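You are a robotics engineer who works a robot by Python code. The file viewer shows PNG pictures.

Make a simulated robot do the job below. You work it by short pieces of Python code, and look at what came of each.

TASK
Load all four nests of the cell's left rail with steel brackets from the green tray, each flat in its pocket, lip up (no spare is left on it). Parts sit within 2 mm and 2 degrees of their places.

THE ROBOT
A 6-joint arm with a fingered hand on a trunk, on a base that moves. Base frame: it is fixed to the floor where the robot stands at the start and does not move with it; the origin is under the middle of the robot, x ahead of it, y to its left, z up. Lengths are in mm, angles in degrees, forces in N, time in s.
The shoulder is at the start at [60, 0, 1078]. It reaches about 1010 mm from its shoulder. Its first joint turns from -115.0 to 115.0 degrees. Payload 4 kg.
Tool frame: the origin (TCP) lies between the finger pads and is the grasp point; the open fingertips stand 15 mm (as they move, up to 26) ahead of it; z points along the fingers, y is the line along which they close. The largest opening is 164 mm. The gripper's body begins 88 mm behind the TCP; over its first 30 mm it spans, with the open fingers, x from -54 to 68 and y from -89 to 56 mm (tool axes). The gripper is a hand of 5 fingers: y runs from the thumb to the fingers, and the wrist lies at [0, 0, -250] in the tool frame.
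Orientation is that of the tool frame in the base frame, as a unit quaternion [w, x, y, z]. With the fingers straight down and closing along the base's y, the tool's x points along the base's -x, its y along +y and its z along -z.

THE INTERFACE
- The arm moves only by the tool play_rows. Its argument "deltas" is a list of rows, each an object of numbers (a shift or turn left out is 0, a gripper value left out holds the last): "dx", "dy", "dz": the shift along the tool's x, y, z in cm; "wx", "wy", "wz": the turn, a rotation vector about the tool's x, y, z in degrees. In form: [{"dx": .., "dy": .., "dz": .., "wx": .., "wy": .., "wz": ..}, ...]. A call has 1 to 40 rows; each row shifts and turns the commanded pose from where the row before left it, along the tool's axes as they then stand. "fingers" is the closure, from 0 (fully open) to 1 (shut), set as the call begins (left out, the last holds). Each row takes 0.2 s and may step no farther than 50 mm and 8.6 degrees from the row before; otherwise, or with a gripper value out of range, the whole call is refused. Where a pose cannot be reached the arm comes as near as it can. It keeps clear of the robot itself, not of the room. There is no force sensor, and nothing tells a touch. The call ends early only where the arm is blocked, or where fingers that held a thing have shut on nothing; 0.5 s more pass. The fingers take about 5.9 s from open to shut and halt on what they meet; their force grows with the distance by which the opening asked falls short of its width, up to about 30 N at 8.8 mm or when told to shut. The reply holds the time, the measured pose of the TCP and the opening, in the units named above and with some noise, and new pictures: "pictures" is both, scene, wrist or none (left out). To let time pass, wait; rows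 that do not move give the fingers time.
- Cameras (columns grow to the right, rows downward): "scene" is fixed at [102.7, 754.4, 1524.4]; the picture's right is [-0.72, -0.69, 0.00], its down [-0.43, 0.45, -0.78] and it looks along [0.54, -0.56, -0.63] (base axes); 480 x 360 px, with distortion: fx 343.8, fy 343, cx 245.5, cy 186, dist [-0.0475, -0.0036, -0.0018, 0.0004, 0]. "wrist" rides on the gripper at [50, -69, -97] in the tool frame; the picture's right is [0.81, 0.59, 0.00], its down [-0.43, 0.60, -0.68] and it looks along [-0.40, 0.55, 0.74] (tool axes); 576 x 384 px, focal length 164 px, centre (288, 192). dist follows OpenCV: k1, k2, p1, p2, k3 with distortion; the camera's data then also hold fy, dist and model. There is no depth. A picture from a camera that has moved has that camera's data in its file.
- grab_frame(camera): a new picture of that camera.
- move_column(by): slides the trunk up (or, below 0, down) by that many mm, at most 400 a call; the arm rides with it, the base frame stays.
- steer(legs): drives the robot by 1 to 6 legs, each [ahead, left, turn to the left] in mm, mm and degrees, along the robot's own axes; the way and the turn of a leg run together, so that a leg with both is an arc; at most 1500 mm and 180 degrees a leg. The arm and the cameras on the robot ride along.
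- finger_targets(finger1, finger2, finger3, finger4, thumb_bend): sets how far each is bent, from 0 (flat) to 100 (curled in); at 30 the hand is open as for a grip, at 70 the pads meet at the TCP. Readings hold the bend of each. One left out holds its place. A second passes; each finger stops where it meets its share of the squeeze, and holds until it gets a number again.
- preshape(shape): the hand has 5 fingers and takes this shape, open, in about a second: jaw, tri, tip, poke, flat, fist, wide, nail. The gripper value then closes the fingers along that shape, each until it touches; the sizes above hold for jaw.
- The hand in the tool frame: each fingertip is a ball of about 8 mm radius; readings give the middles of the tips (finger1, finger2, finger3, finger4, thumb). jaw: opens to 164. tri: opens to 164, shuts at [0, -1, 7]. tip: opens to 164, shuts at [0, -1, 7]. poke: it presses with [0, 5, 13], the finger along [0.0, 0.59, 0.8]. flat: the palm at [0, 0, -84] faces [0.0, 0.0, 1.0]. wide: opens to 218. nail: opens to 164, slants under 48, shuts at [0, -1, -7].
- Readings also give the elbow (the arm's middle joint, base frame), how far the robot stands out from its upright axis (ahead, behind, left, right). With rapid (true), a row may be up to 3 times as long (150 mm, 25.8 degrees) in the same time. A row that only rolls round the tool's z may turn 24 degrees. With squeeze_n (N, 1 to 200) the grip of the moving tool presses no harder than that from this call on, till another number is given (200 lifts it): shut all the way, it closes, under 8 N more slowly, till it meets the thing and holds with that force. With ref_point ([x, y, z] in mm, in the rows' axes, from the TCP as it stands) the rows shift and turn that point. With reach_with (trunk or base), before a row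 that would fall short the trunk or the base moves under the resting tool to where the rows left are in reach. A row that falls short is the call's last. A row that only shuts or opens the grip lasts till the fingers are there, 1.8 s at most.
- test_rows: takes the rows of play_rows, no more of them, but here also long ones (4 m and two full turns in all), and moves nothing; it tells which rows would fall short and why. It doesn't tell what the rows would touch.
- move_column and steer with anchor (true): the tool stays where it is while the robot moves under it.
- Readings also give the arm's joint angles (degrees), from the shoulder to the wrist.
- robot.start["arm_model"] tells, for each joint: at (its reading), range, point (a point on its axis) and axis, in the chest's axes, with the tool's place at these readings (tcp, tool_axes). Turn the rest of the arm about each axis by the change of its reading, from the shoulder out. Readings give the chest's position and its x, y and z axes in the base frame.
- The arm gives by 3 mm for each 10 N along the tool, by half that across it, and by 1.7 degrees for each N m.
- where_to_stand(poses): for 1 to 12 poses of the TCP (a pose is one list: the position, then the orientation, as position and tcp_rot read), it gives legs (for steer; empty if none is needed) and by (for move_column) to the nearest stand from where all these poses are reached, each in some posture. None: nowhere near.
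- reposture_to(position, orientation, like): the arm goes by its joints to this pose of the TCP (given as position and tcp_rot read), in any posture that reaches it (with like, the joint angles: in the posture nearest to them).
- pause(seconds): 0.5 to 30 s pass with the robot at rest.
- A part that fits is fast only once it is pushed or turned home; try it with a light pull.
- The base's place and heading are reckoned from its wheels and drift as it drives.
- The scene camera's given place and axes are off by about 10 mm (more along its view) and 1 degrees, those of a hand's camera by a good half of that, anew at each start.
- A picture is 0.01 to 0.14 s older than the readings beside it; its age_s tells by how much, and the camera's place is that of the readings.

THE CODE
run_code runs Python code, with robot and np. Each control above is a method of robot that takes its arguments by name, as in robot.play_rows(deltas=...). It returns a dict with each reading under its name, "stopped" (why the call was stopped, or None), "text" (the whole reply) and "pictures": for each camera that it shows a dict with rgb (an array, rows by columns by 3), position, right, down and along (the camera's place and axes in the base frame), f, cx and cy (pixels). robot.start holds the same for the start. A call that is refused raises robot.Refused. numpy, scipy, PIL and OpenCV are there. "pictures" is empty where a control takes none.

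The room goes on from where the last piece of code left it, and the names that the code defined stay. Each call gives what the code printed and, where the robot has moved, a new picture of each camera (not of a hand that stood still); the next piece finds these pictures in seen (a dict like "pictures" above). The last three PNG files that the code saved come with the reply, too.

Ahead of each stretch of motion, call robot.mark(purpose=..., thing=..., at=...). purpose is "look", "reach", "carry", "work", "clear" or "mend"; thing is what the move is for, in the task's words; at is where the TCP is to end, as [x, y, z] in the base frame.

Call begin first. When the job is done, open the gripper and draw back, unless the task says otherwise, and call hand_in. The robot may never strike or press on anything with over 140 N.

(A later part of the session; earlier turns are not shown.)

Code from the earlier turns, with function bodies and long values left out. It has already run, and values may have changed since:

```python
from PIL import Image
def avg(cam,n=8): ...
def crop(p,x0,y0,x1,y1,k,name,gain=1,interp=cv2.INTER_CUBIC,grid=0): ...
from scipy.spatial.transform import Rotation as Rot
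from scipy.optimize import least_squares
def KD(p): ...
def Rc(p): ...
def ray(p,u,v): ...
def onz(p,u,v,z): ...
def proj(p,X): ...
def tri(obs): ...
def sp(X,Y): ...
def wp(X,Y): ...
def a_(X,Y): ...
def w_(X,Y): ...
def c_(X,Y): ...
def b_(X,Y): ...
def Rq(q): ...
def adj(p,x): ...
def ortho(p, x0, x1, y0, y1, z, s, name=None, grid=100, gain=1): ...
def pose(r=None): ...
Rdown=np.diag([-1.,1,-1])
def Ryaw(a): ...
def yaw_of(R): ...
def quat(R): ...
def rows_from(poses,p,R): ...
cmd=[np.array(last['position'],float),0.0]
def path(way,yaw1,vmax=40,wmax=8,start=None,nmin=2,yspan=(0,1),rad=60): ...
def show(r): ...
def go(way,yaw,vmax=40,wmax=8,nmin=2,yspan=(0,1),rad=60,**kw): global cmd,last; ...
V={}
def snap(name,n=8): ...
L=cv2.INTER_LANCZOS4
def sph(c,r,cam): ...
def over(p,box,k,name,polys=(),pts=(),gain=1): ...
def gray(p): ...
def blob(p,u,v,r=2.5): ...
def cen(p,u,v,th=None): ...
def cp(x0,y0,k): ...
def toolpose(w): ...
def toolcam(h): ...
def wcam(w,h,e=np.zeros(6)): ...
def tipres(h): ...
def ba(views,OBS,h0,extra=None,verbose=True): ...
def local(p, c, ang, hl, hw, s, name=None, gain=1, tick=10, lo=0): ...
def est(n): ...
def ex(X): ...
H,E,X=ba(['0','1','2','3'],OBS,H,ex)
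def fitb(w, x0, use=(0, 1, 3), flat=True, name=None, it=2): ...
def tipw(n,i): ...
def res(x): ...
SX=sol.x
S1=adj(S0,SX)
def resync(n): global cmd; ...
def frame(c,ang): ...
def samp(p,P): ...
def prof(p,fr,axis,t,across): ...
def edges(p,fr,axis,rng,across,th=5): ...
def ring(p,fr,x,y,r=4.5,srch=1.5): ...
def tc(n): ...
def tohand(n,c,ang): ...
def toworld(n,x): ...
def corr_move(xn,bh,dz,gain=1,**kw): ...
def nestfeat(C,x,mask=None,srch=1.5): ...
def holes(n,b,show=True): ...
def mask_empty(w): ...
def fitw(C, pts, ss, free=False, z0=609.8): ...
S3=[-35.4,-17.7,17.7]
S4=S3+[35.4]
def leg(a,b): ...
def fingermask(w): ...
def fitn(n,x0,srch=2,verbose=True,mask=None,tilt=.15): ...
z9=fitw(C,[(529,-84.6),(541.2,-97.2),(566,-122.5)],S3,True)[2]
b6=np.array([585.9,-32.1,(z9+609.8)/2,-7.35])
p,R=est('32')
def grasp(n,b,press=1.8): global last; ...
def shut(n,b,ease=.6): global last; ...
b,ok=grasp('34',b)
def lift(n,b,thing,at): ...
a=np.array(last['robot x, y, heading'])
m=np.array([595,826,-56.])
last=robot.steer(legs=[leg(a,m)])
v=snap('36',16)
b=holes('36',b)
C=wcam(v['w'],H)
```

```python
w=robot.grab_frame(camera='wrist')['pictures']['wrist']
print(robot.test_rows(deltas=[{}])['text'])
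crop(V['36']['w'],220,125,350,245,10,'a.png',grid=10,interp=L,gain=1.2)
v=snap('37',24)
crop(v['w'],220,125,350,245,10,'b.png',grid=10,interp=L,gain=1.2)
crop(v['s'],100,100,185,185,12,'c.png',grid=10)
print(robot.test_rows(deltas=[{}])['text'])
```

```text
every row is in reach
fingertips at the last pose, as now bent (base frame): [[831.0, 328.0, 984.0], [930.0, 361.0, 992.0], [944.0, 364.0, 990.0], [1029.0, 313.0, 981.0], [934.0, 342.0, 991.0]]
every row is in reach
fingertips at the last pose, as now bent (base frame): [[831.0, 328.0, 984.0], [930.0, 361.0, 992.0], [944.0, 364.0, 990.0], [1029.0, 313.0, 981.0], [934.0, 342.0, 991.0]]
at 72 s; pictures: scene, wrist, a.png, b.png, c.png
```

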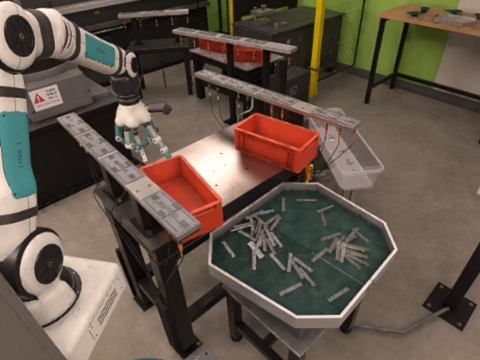

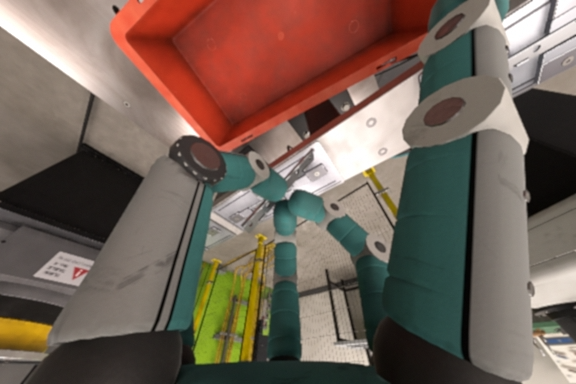

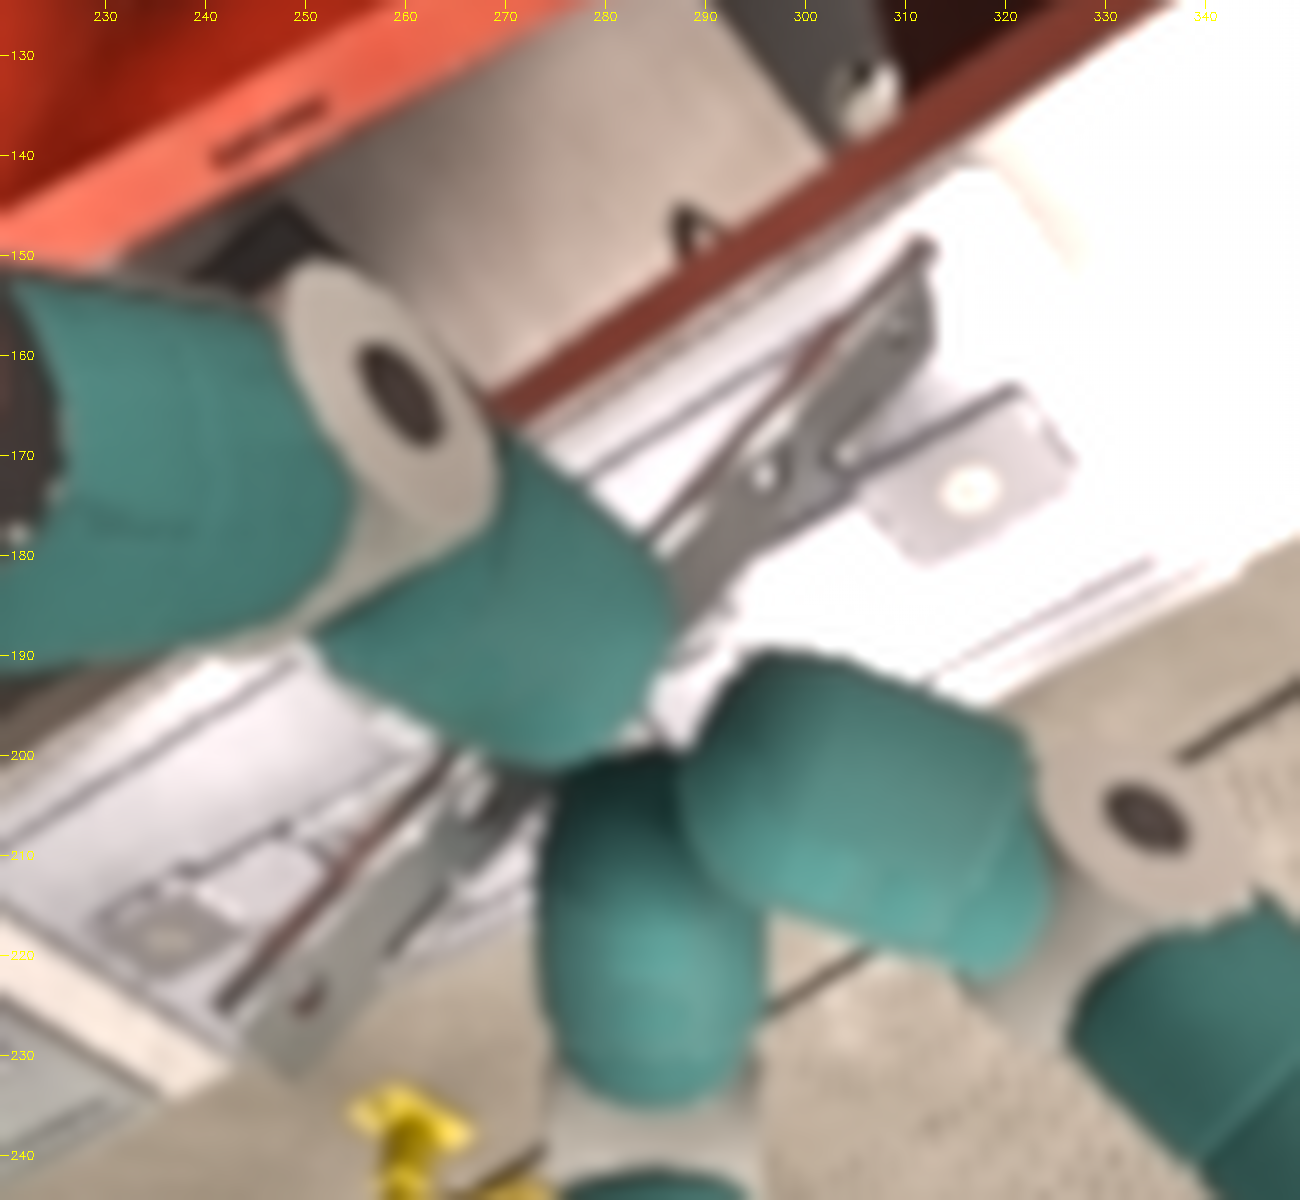

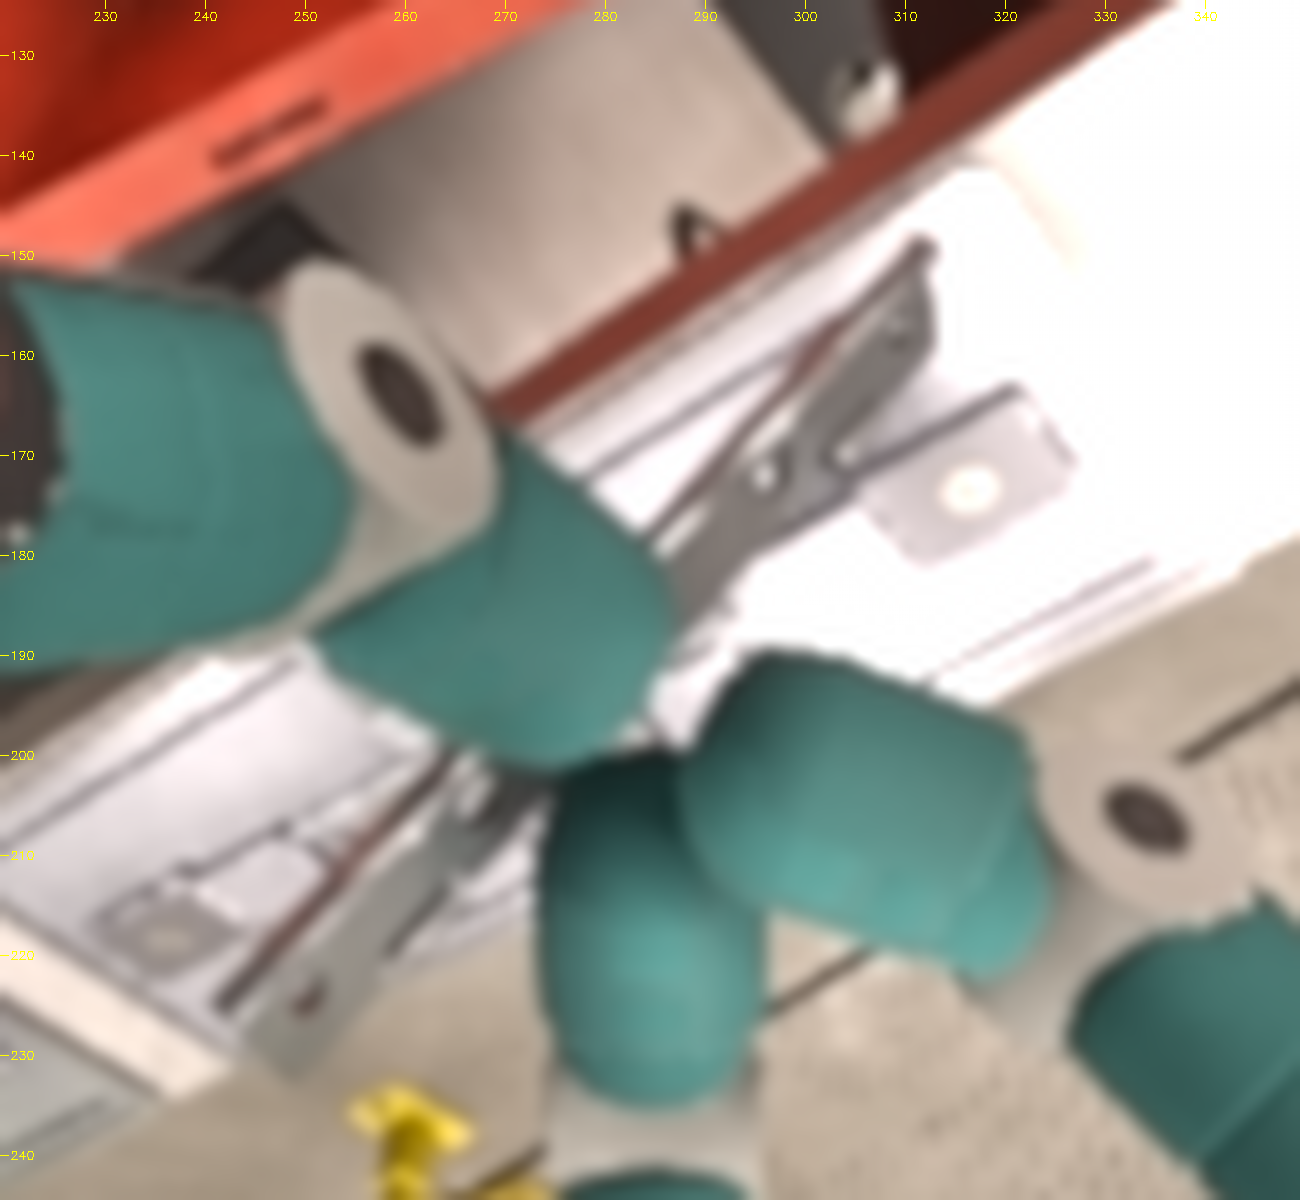

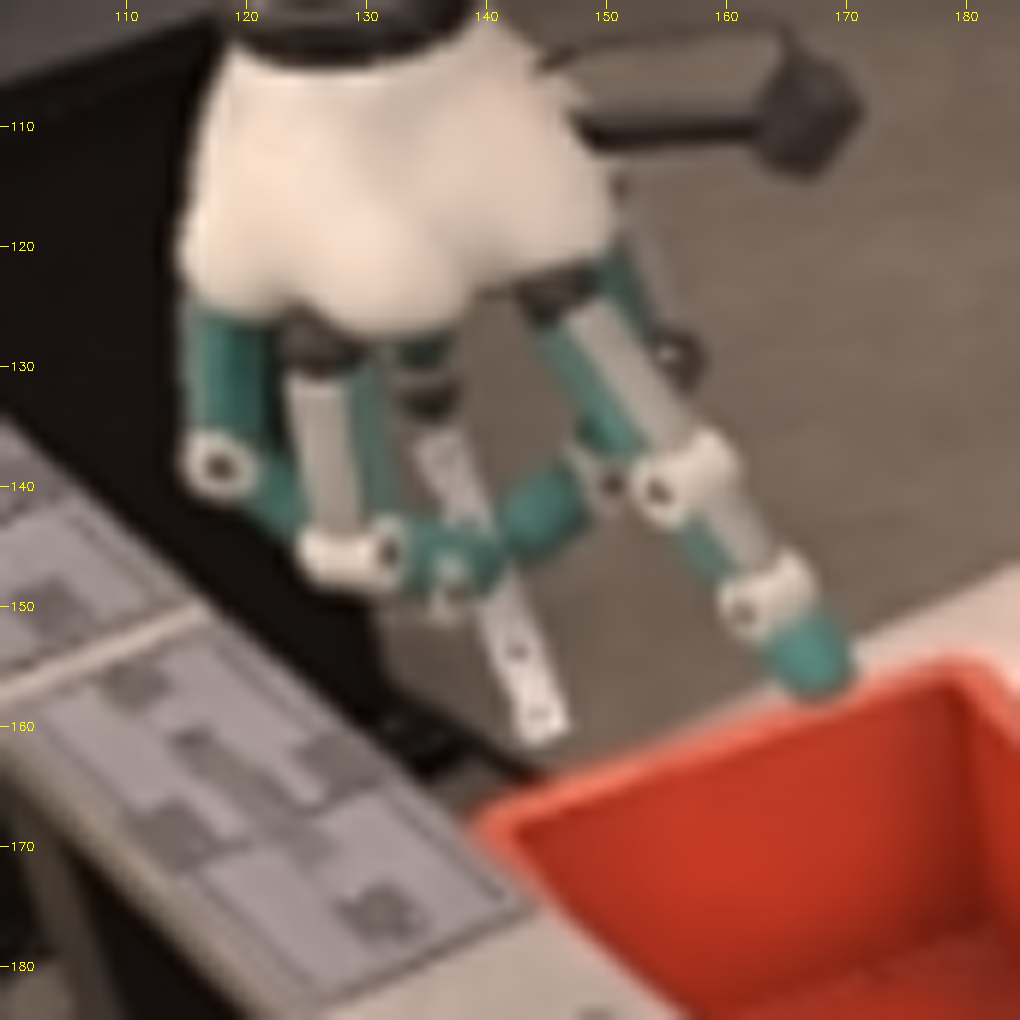

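```python
q=cp(220,125,10);s12=cp(100,100,12);C=tc('37')
Pm=np.array([[-35.4,0,0],[-17.7,0,0],[17.7,0,0],[35.4,0,0],[40.6,6,0],[-40.6,6,0],[-40.9,-5.6,2.2],[40.9,-6.2,0]])
uv=np.array([q(900,325),q(768,472),q(470,798),q(310,1002),q(290,1082),q(935,352),q(925,245),q(220,1005)]);sg=np.array([.7,.4,.5,.4,.7,.8,.8,1])
p,R=est('37');Rw=R@Rdown
sc=[(np.array([-35.4,0,0]),s12(540,715)),(np.array([-17.7,0,0]),s12(519,651)),(np.array([40.9,0,0]),s12(437,438))]
def f(x):
    Rb=Rot.from_euler('ZYX',x[3:6],degrees=True).as_matrix();o=list(((proj(C,x[:3]+Pm@Rb.T)-uv)/sg[:,None]).ravel())
    for P,u in sc:o+=list((proj(S1,p+x[6:9]+Rw@(x[:3]+Rb@P))[0]-u)/.4)
    o+=list((proj(S1,p+x[6:9]+R@np.array([102.7,-32.3,-.5]))[0]-s12(812,660))/.6)
    return np.r_[o,(x[6:9]-[8,10,0])/[6,6,2]]
s=least_squares(f,[0,-2,3,15,-15,-20,8,10,0]);print(s.x,np.round(s.fun,1))
Rb=Rot.from_euler('ZYX',s.x[3:6],degrees=True).as_matrix()
def outline(c,Rb): return [c+np.array(P)@Rb.T for P in([[-40.9,-6.2,0],[40.9,-6.2,0],[40.9,6.2,0],[-40.9,6.2,0],[-40.9,-6.2,0]],[[-40.9,-6.2,-1.5],[-40.9,-6.2,2.2],[40.9,-6.2,2.2],[40.9,-6.2,-1.5]])]
over(C,(220,125,350,245),9,'a.png',outline(s.x[:3],Rb),pts=s.x[:3]+Pm[:4]@Rb.T)
ortho(adj(V['37']['s'],SX),280,800,-230,360,610,.55,'b.png',50)
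```

```text
[  4.01   2.07  -7.64 -10.32 -47.57 -13.85  12.5   12.37  -0.28] [-1.4  0.9 -0.6  0.2  1.4  0.7 -0.3 -2.2  0.7  1.2 -0.  -0.9  1.7 -0.3
 -1.2  1.2  0.4 -0.2 -0.5 -0.4 -0.8 -0.9  1.3  2.1  0.7  0.4 -0.1]
at 72 s; pictures: a.png, b.png
```

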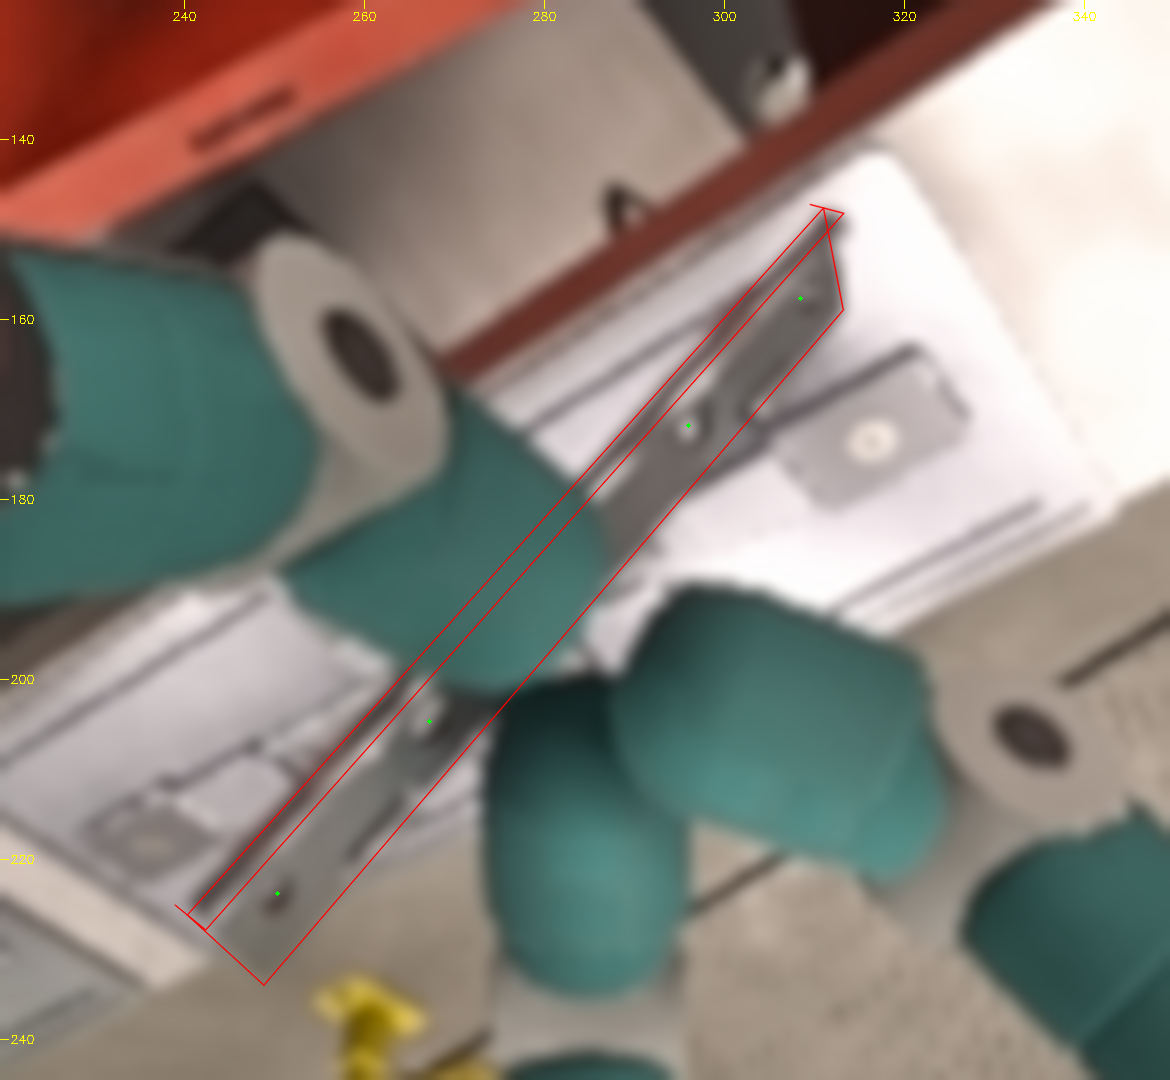

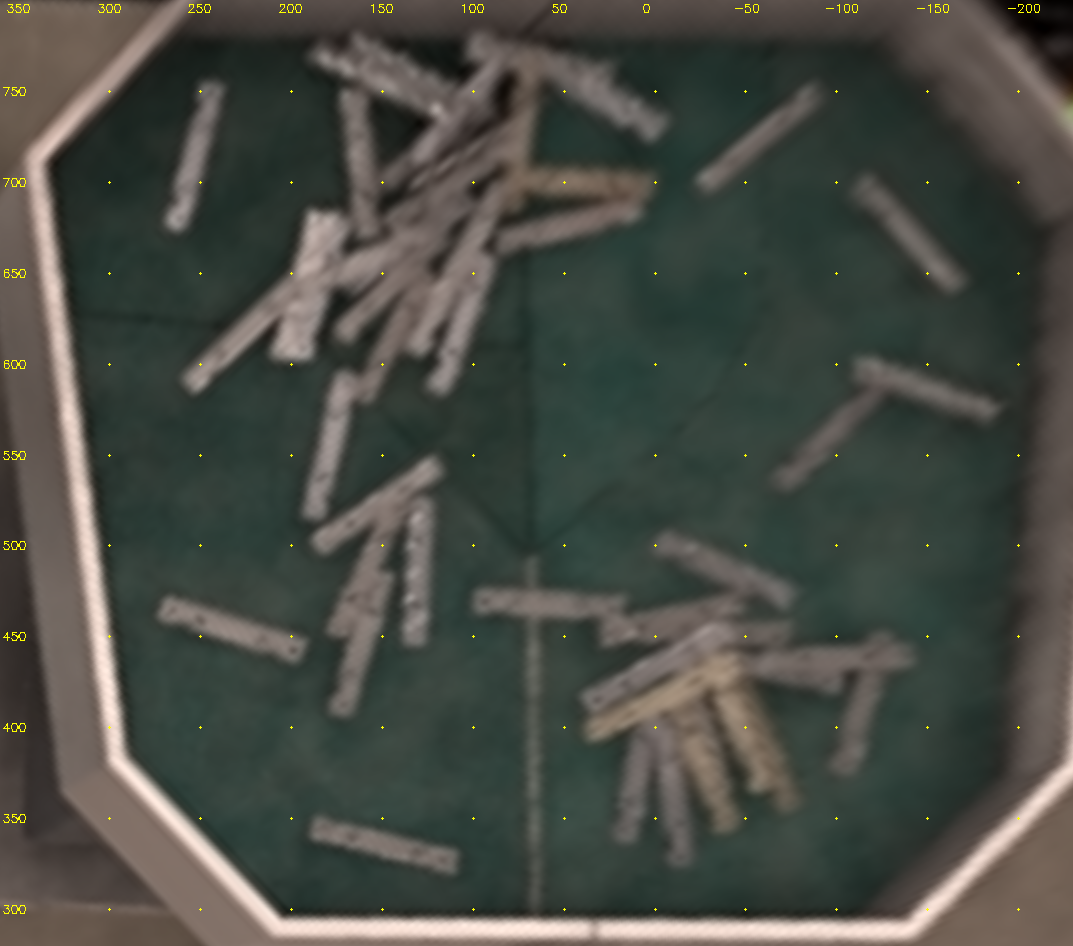

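```python
robot.mark(purpose='mend',thing='third steel bracket, slipped in the pinch, back onto the green tray',at=[516,218,612])
go([[830,170,965],[540,205,920],[516,218,660]],-35,rad=120,vmax=45)
v=snap('38',16)
crop(v['w'],200,90,380,250,7,'a.png',grid=10,interp=L,gain=1.2)
C=wcam(v['w'],H);ortho(C,380,700,60,380,609.8,.3,'b.png',50);print(est('38'))
```

```text
20 rows
{'stopped': None, 't': 76.9, 'position': [513.9, 219.0, 661.9], 'grip_width': 8.5, 'joint angles': [45.5, 57.7, 0.0, 91.0, -0.5, 31.3, -156.6], 'robot x, y, heading': [593.3, 819.1, -56.2], 'trunk travel left (down, up)': [-606.0, 384.0]}
yaw -34.69 z axis [-0.0057, 0.0018, -1.0] tips [[102.7, -32.3, -0.5], [7.6, 8.1, -9.2], [-6.6, 10.7, -7.0], [-96.9, -31.8, 2.2], [-0.6, -11.5, -6.2]]
(array([512.6 , 219.52, 661.67]), array([[-0.82,  0.57, -0.01],
       [ 0.57,  0.82,  0.  ],
       [ 0.01, -0.  , -1.  ]]))
at 77 s; pictures: scene, wrist, a.png, b.png
```

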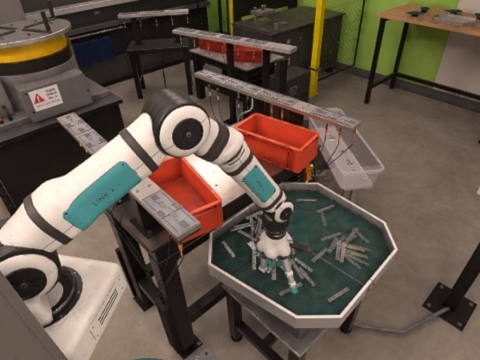

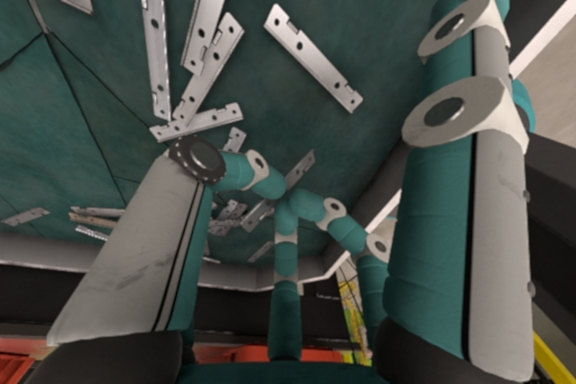

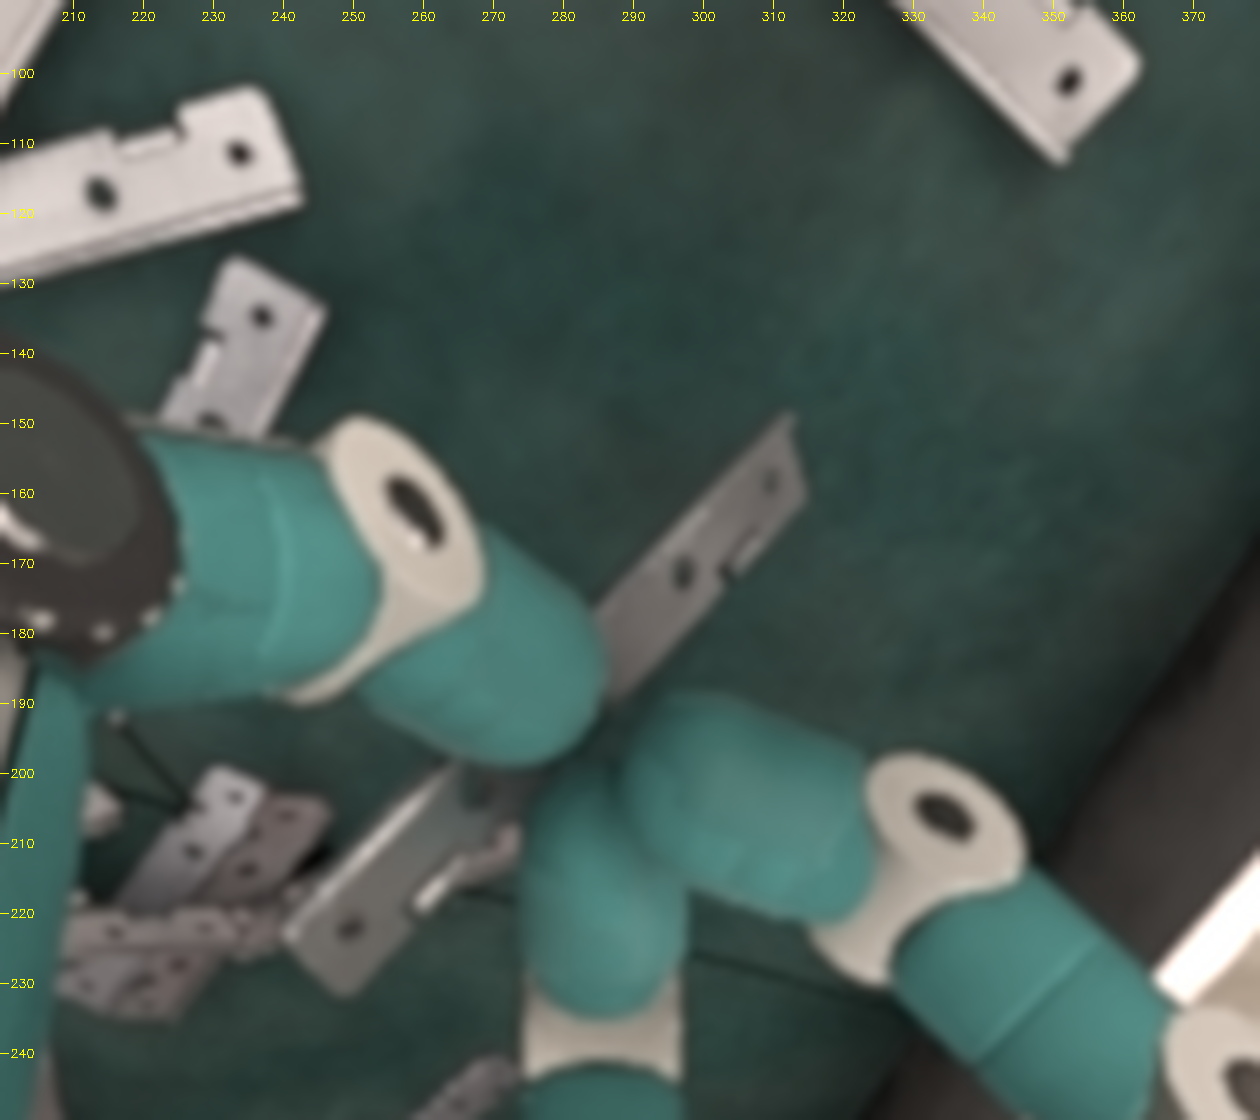

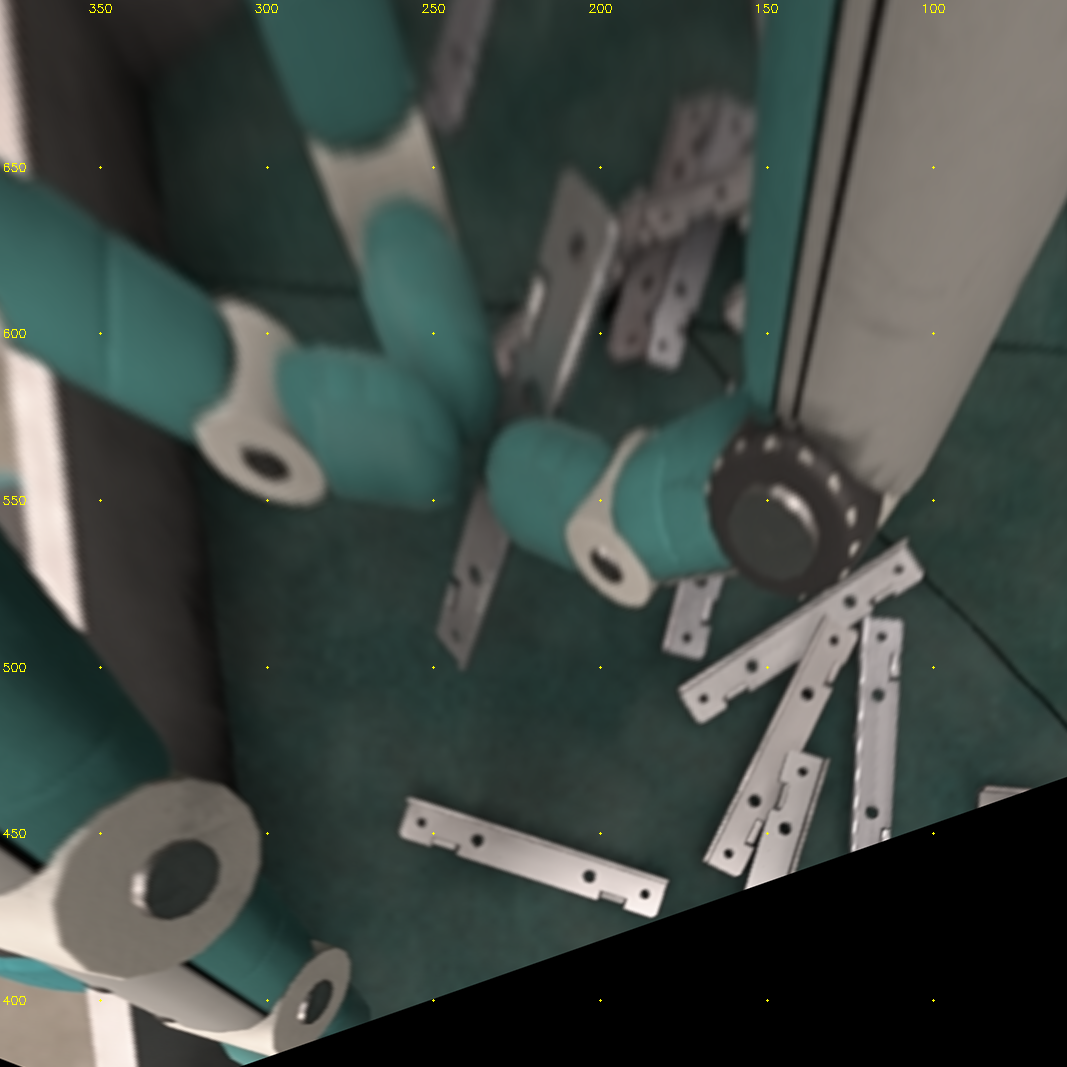

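```python
q=cp(200,90,7);C=tc('38')
Pm=np.array([[-35.4,0,0],[-17.7,0,0],[17.7,0,0],[35.4,0,0],[40.6,6,0],[-40.6,6,0],[-40.9,-5.6,2.2]])
uv=np.array([q(770,483),q(684,573),q(477,793),q(350,928),q(345,995),q(806,492),q(793,414)]);sg=np.array([.3,.2,.6,.2,.5,.5,.6])
def f(x):
    Rb=Rot.from_euler('ZYX',x[3:6],degrees=True).as_matrix();return ((proj(C,x[:3]+Pm@Rb.T)-uv)/sg[:,None]).ravel()
s=least_squares(f,[2,0,-4,-10,-45,-10]);print(s.x,np.round(s.fun,1),np.sqrt(np.diag(np.linalg.inv(s.jac.T@s.jac))))
Rb=Rot.from_euler('ZYX',s.x[3:6],degrees=True).as_matrix();p,R=est('38');Rw=R@Rdown
for P in([-40.9,-6.2,-1.6],[-40.9,6.2,-1.6],[0,0,0],[40.9,0,0]): print(s.x[:3]+Rb@P,p+Rw@(s.x[:3]+Rb@P))
Cw=wcam(V['38']['w'],H);fitw(Cw,[(431.7,186.6),(437,203.3),(447.9,236.8),(453.3,253.6)],S4,True)
```

```text
[  2.69   1.16  -7.08 -14.8  -48.45  -0.96] [ 0.2 -1.3 -1.1  0.6 -0.5  0.4  0.6 -1.1 -0.4  2.2  0.3  0.8  1.5  0.3] [0.51 0.48 0.63 1.17 0.91 3.14]
[-24.05   1.79 -38.68] [493.61 234.77 623.14]
[-20.73  13.74 -38.82] [503.12 242.72 622.98]
[ 2.69  1.16 -7.08] [515.43 218.97 654.58]
[28.92 -5.77 23.53] [533.25 198.28 685.02]
[442.61 220.28 609.01  72.2 ] [-0.2 -0.4  0.2  0.7  0.1 -0.3 -0.1 -0.  -0. ]
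at 77 s; pictures: none, as the robot has not moved
```

```python
d=np.array([np.cos(np.radians(-49.5)),np.sin(np.radians(-49.5)),0]);c0=cmd[0]+[-8.6,13.3,-15.5]
arc=[c0+d*42*(np.cos(np.radians(a))-np.cos(np.radians(48.5)))+np.array([0,0,42*(np.sin(np.radians(a))-np.sin(np.radians(48.5)))]) for a in(37,26,15,4)]
go([c0]+arc,cmd[1],vmax=9,rad=4,pictures='none')
v=snap('39',12);crop(v['w'],200,90,380,250,7,'a.png',grid=10,interp=L,gain=1.2)
```

```text
10 rows
{'stopped': None, 't': 79.3, 'position': [514.4, 221.2, 617.8], 'grip_width': 6.8, 'joint angles': [45.6, 63.0, 0.0, 88.7, 0.2, 27.9, -156.9], 'robot x, y, heading': [593.3, 819.1, -56.2], 'trunk travel left (down, up)': [-606.0, 384.0]}
yaw -35.17 z axis [0.0001, -0.0063, -1.0] tips [[102.7, -32.3, -0.5], [6.8, 6.8, -8.3], [-7.3, 6.5, -9.4], [-98.0, -31.6, 1.7], [-0.5, -8.0, -9.3]]
at 80 s; pictures: scene, wrist, a.png
```

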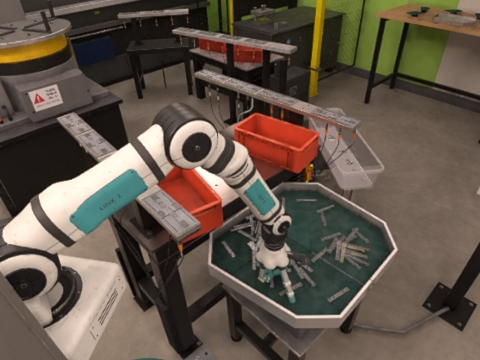

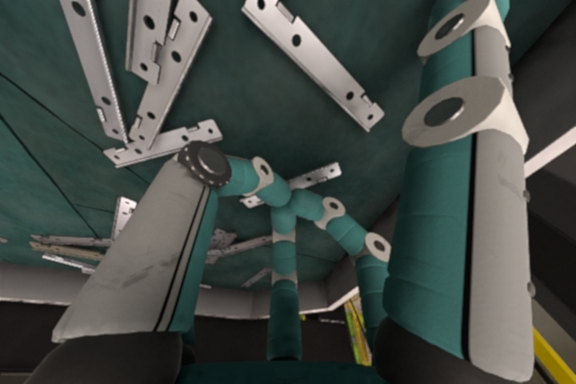

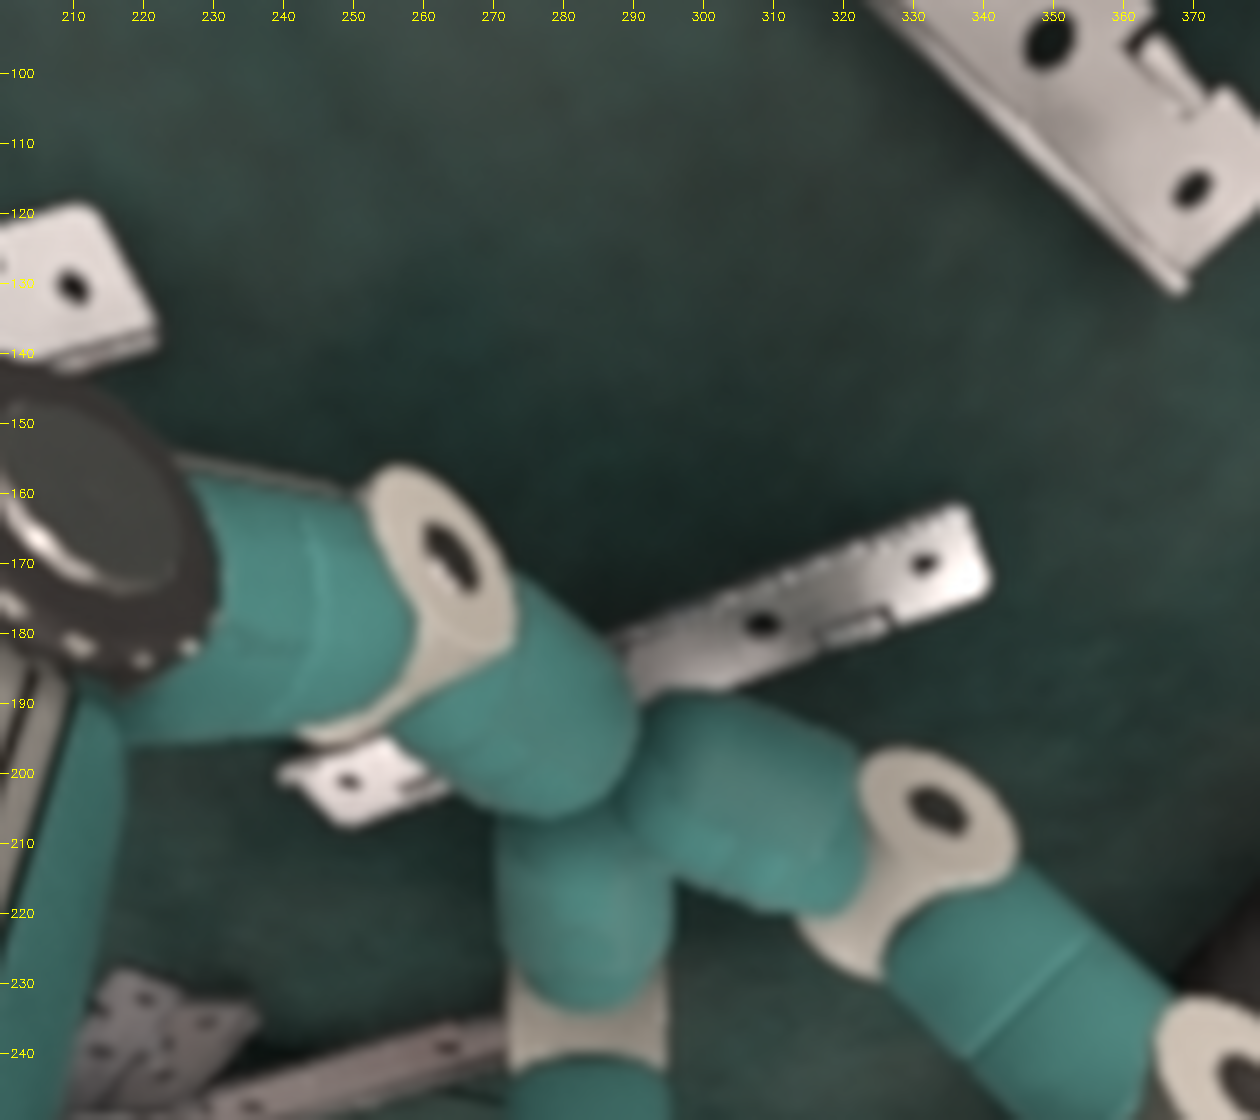

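```python
Cw=wcam(v['w'],H);pts=[onz(Cw,*q(*a),609)[:2] for a in((924,564),(762,624),(349,781))]
bb=fitw(Cw,pts,[-35.4,-17.7,35.4],True,609);b=tohand('39',bb[:3],bb[3]);print(b)
robot.mark(purpose='mend',thing='third steel bracket, gripped anew in the green tray',at=[float(bb[0]),float(bb[1]),607])
corr_move(b,[0,-1.4,0,0],-1,nmin=4,fingers=0.84,squeeze_n=9)
v=snap('40',16);b=holes('40',tohand('40',bb[:3],bb[3]));print(last['bend'],robot.test_rows(deltas=[{}])['text'])
local(tc('40'),b[:3],b[3],55,14,.08,'a.png',tick=5)
```

```text
[518.19 225.98 608.17 -44.74] [ 0.2 -0.5 -0.2  0.7  0.1 -0.3 -0. ]
[ 1.93  5.34 -9.88 -9.67]
move [ 5.45  4.42 -1.  ] -9.668275343815111
4 rows
{'stopped': None, 't': 80.8, 'position': [520.5, 226.5, 617.6], 'grip_width': 25.5, 'joint angles': [45.0, 62.9, 0.0, 89.4, -0.4, 27.8, -146.1], 'robot x, y, heading': [593.3, 819.1, -56.2], 'trunk travel left (down, up)': [-606.0, 384.0]}
yaw -44.67 z axis [-0.0055, 0.0023, -1.0] tips [[112.4, -36.4, -10.9], [11.9, 17.0, -6.6], [-12.7, 16.4, -6.6], [-112.0, -37.0, -10.0], [-0.6, -20.9, -7.1]]
40 holes [-34.91  -0.51 -17.14  -0.51  18.65  -0.28  36.55  -0.39] [0.07 0.12 0.27 0.08]
  bracket in hand [-0.52 -1.95 -7.94  0.15] [ 0.3 -0.2 -0.6  0.7 -0.3 -0.3  0.2 -0.2]
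[0.0, 70.0, 70.0, 0.0, 58.0] every row is in reach
fingertips at the last pose, as now bent (base frame): [[414.0, 280.0, 628.0], [523.0, 247.0, 624.0], [540.0, 230.0, 624.0], [574.0, 121.0, 627.0], [505.0, 211.0, 624.0]]
at 81 s; pictures: scene, wrist, a.png
```

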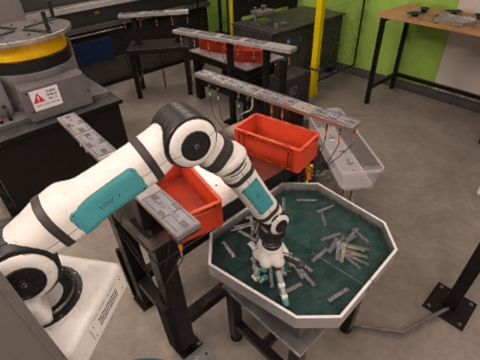

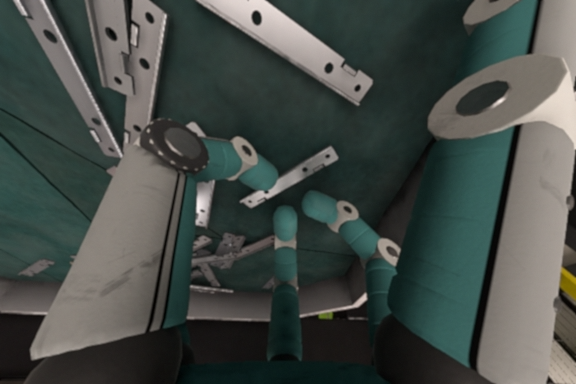

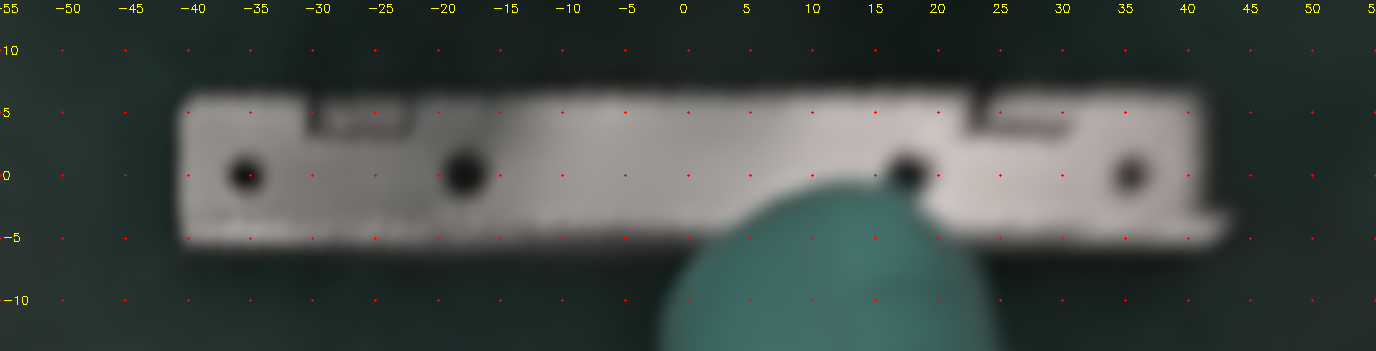

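```python
corr_move(b,[0,-1.3,0,b[3]],b[2]-1.55-2.2,vmax=5,pictures='none')
snap('41a',10);b=holes('41a',[0,-1.4,1.4,b[3]])
ok=False
if b[2]>1.05: b,ok=shut('41',b,ease=.8)
if ok: b=lift('42',b,'third steel bracket to the third nest of the left rail',[1205,390,906])
def rollpic(items,name='a.png'):
    Image.fromarray(np.vstack([local(tc(n),bb[:3],bb[3],50,10,.07,tick=5) for n,bb in items])).save(name)
if ok: rollpic([('7',[.56,-1.82,.52,-.16]),('24',[-.85,-1.23,.77,.25]),('35',[-.45,-1.21,.98,-.13]),('42',b)])
```

```text
move [ -0.82  -0.1  -11.69] 0.0
4 rows
{'stopped': None, 't': 81.8, 'position': [519.4, 225.3, 606.8], 'grip_width': 26.2, 'joint angles': [45.1, 64.4, 0.0, 88.2, -0.4, 27.5, -146.3], 'robot x, y, heading': [593.3, 819.1, -56.2], 'trunk travel left (down, up)': [-606.0, 384.0]}
yaw -44.67 z axis [-0.0048, 0.0041, -1.0] tips [[112.4, -36.4, -10.9], [11.7, 16.9, -7.7], [-12.4, 16.8, -7.6], [-113.5, -37.3, -11.1], [0.6, -20.4, -7.7]]
41a holes [-35.65   1.41 -17.99   1.36  17.53   1.3   35.31   1.25] [0.06 0.09 0.07 0.06]
  bracket in hand [-0.3  -0.21  1.59  0.02] [ 0.4 -0.2 -0.7  0.6 -0.1 -0.   0.2 -0.2]
{'stopped': None, 't': 83.7, 'position': [519.0, 225.8, 606.3], 'grip_width': 11.4, 'joint angles': [45.1, 64.3, 0.0, 88.4, -0.7, 27.0, -146.0], 'robot x, y, heading': [593.3, 819.1, -56.2], 'trunk travel left (down, up)': [-606.0, 384.0]}
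yaw -44.77 z axis [-0.0063, 0.0004, -1.0] tips [[107.3, -34.6, -5.2], [7.3, 11.4, -7.9], [-6.9, 11.2, -8.0], [-107.0, -35.0, -6.1], [-0.4, -12.9, -8.3]]
41b holes [-34.82  -0.13 -17.34  -0.    18.1    0.3   35.63   0.38] [0.06 0.15 0.1  0.09]
  bracket in hand [ 0.31 -1.39  0.99  0.43] [ 0.3 -0.2 -1.3  0.7  0.3 -0.5  0.1 -0. ]
8 rows
{'stopped': None, 't': 85.6, 'position': [519.2, 225.8, 642.5], 'grip_width': 11.3, 'joint angles': [45.1, 59.5, 0.0, 91.3, -0.4, 29.3, -146.3], 'robot x, y, heading': [593.3, 819.1, -56.2], 'trunk travel left (down, up)': [-606.0, 384.0]}
yaw -44.67 z axis [-0.0048, 0.0041, -1.0] tips [[101.6, -32.9, -2.5], [7.3, 11.4, -7.9], [-6.9, 11.2, -8.0], [-101.8, -33.6, -0.7], [-0.5, -14.6, -8.4]]
42 holes [-35.33   0.23 -17.64   0.09  18.15   0.08  35.59  -0.09] [0.07 0.2  0.12 0.14]
  bracket in hand [ 0.35 -1.46  0.49  0.19] [-0.  -0.2 -0.1  0.6  0.9 -1.  -0.3  0.2]
[15.0, 73.0, 73.0, 15.0, 61.0]
at 86 s; pictures: scene, wrist, a.png
```

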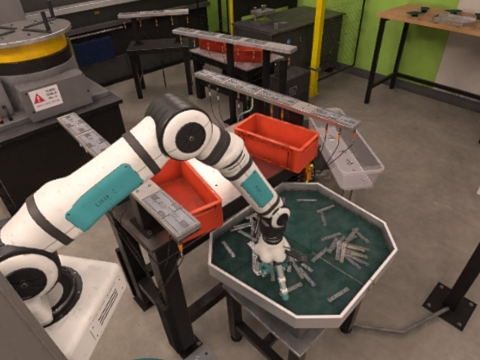

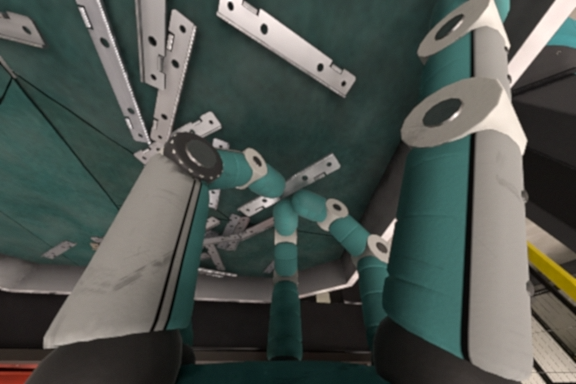

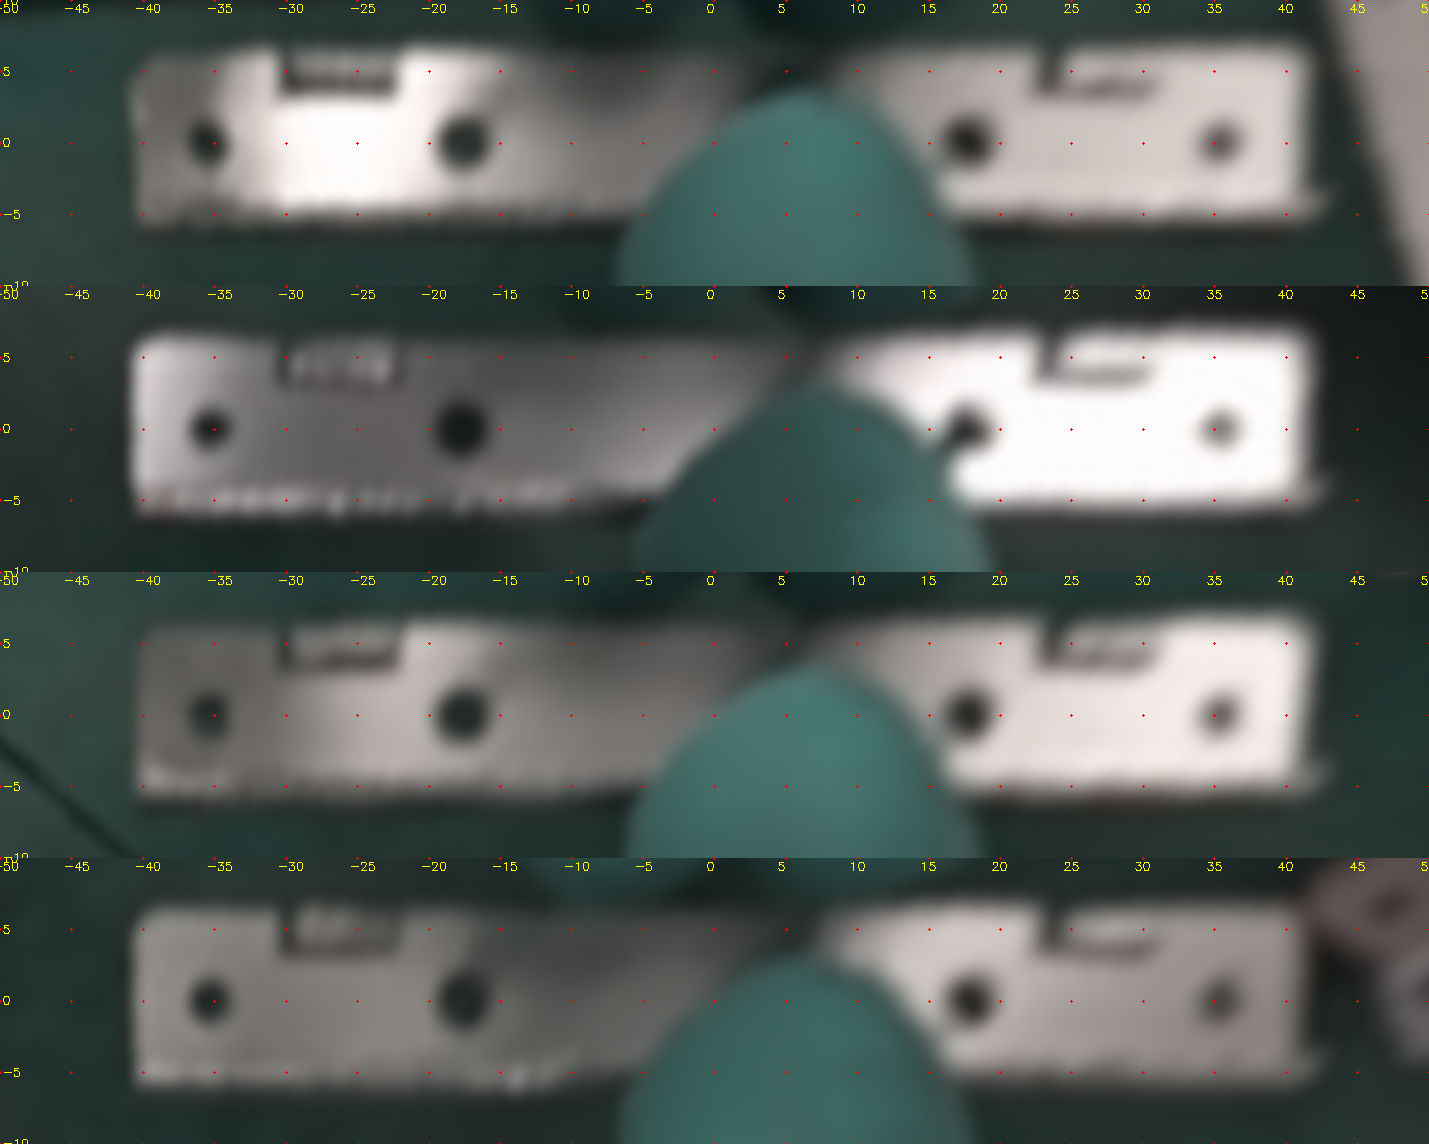

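```python
way=[[535,215,945],[1120,370,985],[1203,389,930]]
print(robot.test_rows(deltas=path(way,-3.9,rad=110,vmax=45))['text'])
last=robot.finger_targets(finger1=0,finger4=0)
snap('43',12);b=holes('43',b)
if abs(b[3])<2 and abs(b[2])<1.5:
    go(way,-3.9,rad=110,vmax=45)
    v=snap('44',24)
    C=wcam(v['w'],H);local(C,[1204,387,902],-3.7,110,50,.15,'a.png',tick=10)
    local(tc('44'),b[:3],b[3],50,10,.07,'b.png',tick=5)
```

```text
every row is in reach
fingertips at the last pose, as now bent (base frame): [[1097.0, 365.0, 932.0], [1195.0, 402.0, 938.0], [1209.0, 402.0, 938.0], [1301.0, 351.0, 931.0], [1200.0, 377.0, 938.0]]
43 holes [-35.49  -0.05 -18.03  -0.22  17.75  -0.13  35.23  -0.39] [0.07 0.19 0.16 0.13]
  bracket in hand [ 0.25 -1.63  0.41 -0.09] [ 0.3 -0.3 -1.3  1.5  0.2 -1.   0.1 -0. ]
26 rows
{'stopped': None, 't': 92.2, 'position': [1201.8, 393.2, 931.0], 'grip_width': 90.9, 'joint angles': [-22.7, 48.9, 0.0, 61.1, 0.1, 70.1, -119.9], 'robot x, y, heading': [593.3, 819.1, -56.2], 'trunk travel left (down, up)': [-606.0, 384.0]}
yaw -3.67 z axis [-0.004, 0.0001, -1.0] tips [[104.2, -34.5, -2.5], [7.4, 9.5, -8.0], [-7.9, 11.5, -8.2], [-101.5, -33.2, -2.3], [-0.3, -14.2, -6.7]]
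at 92 s; pictures: scene, wrist, a.png, b.png
```

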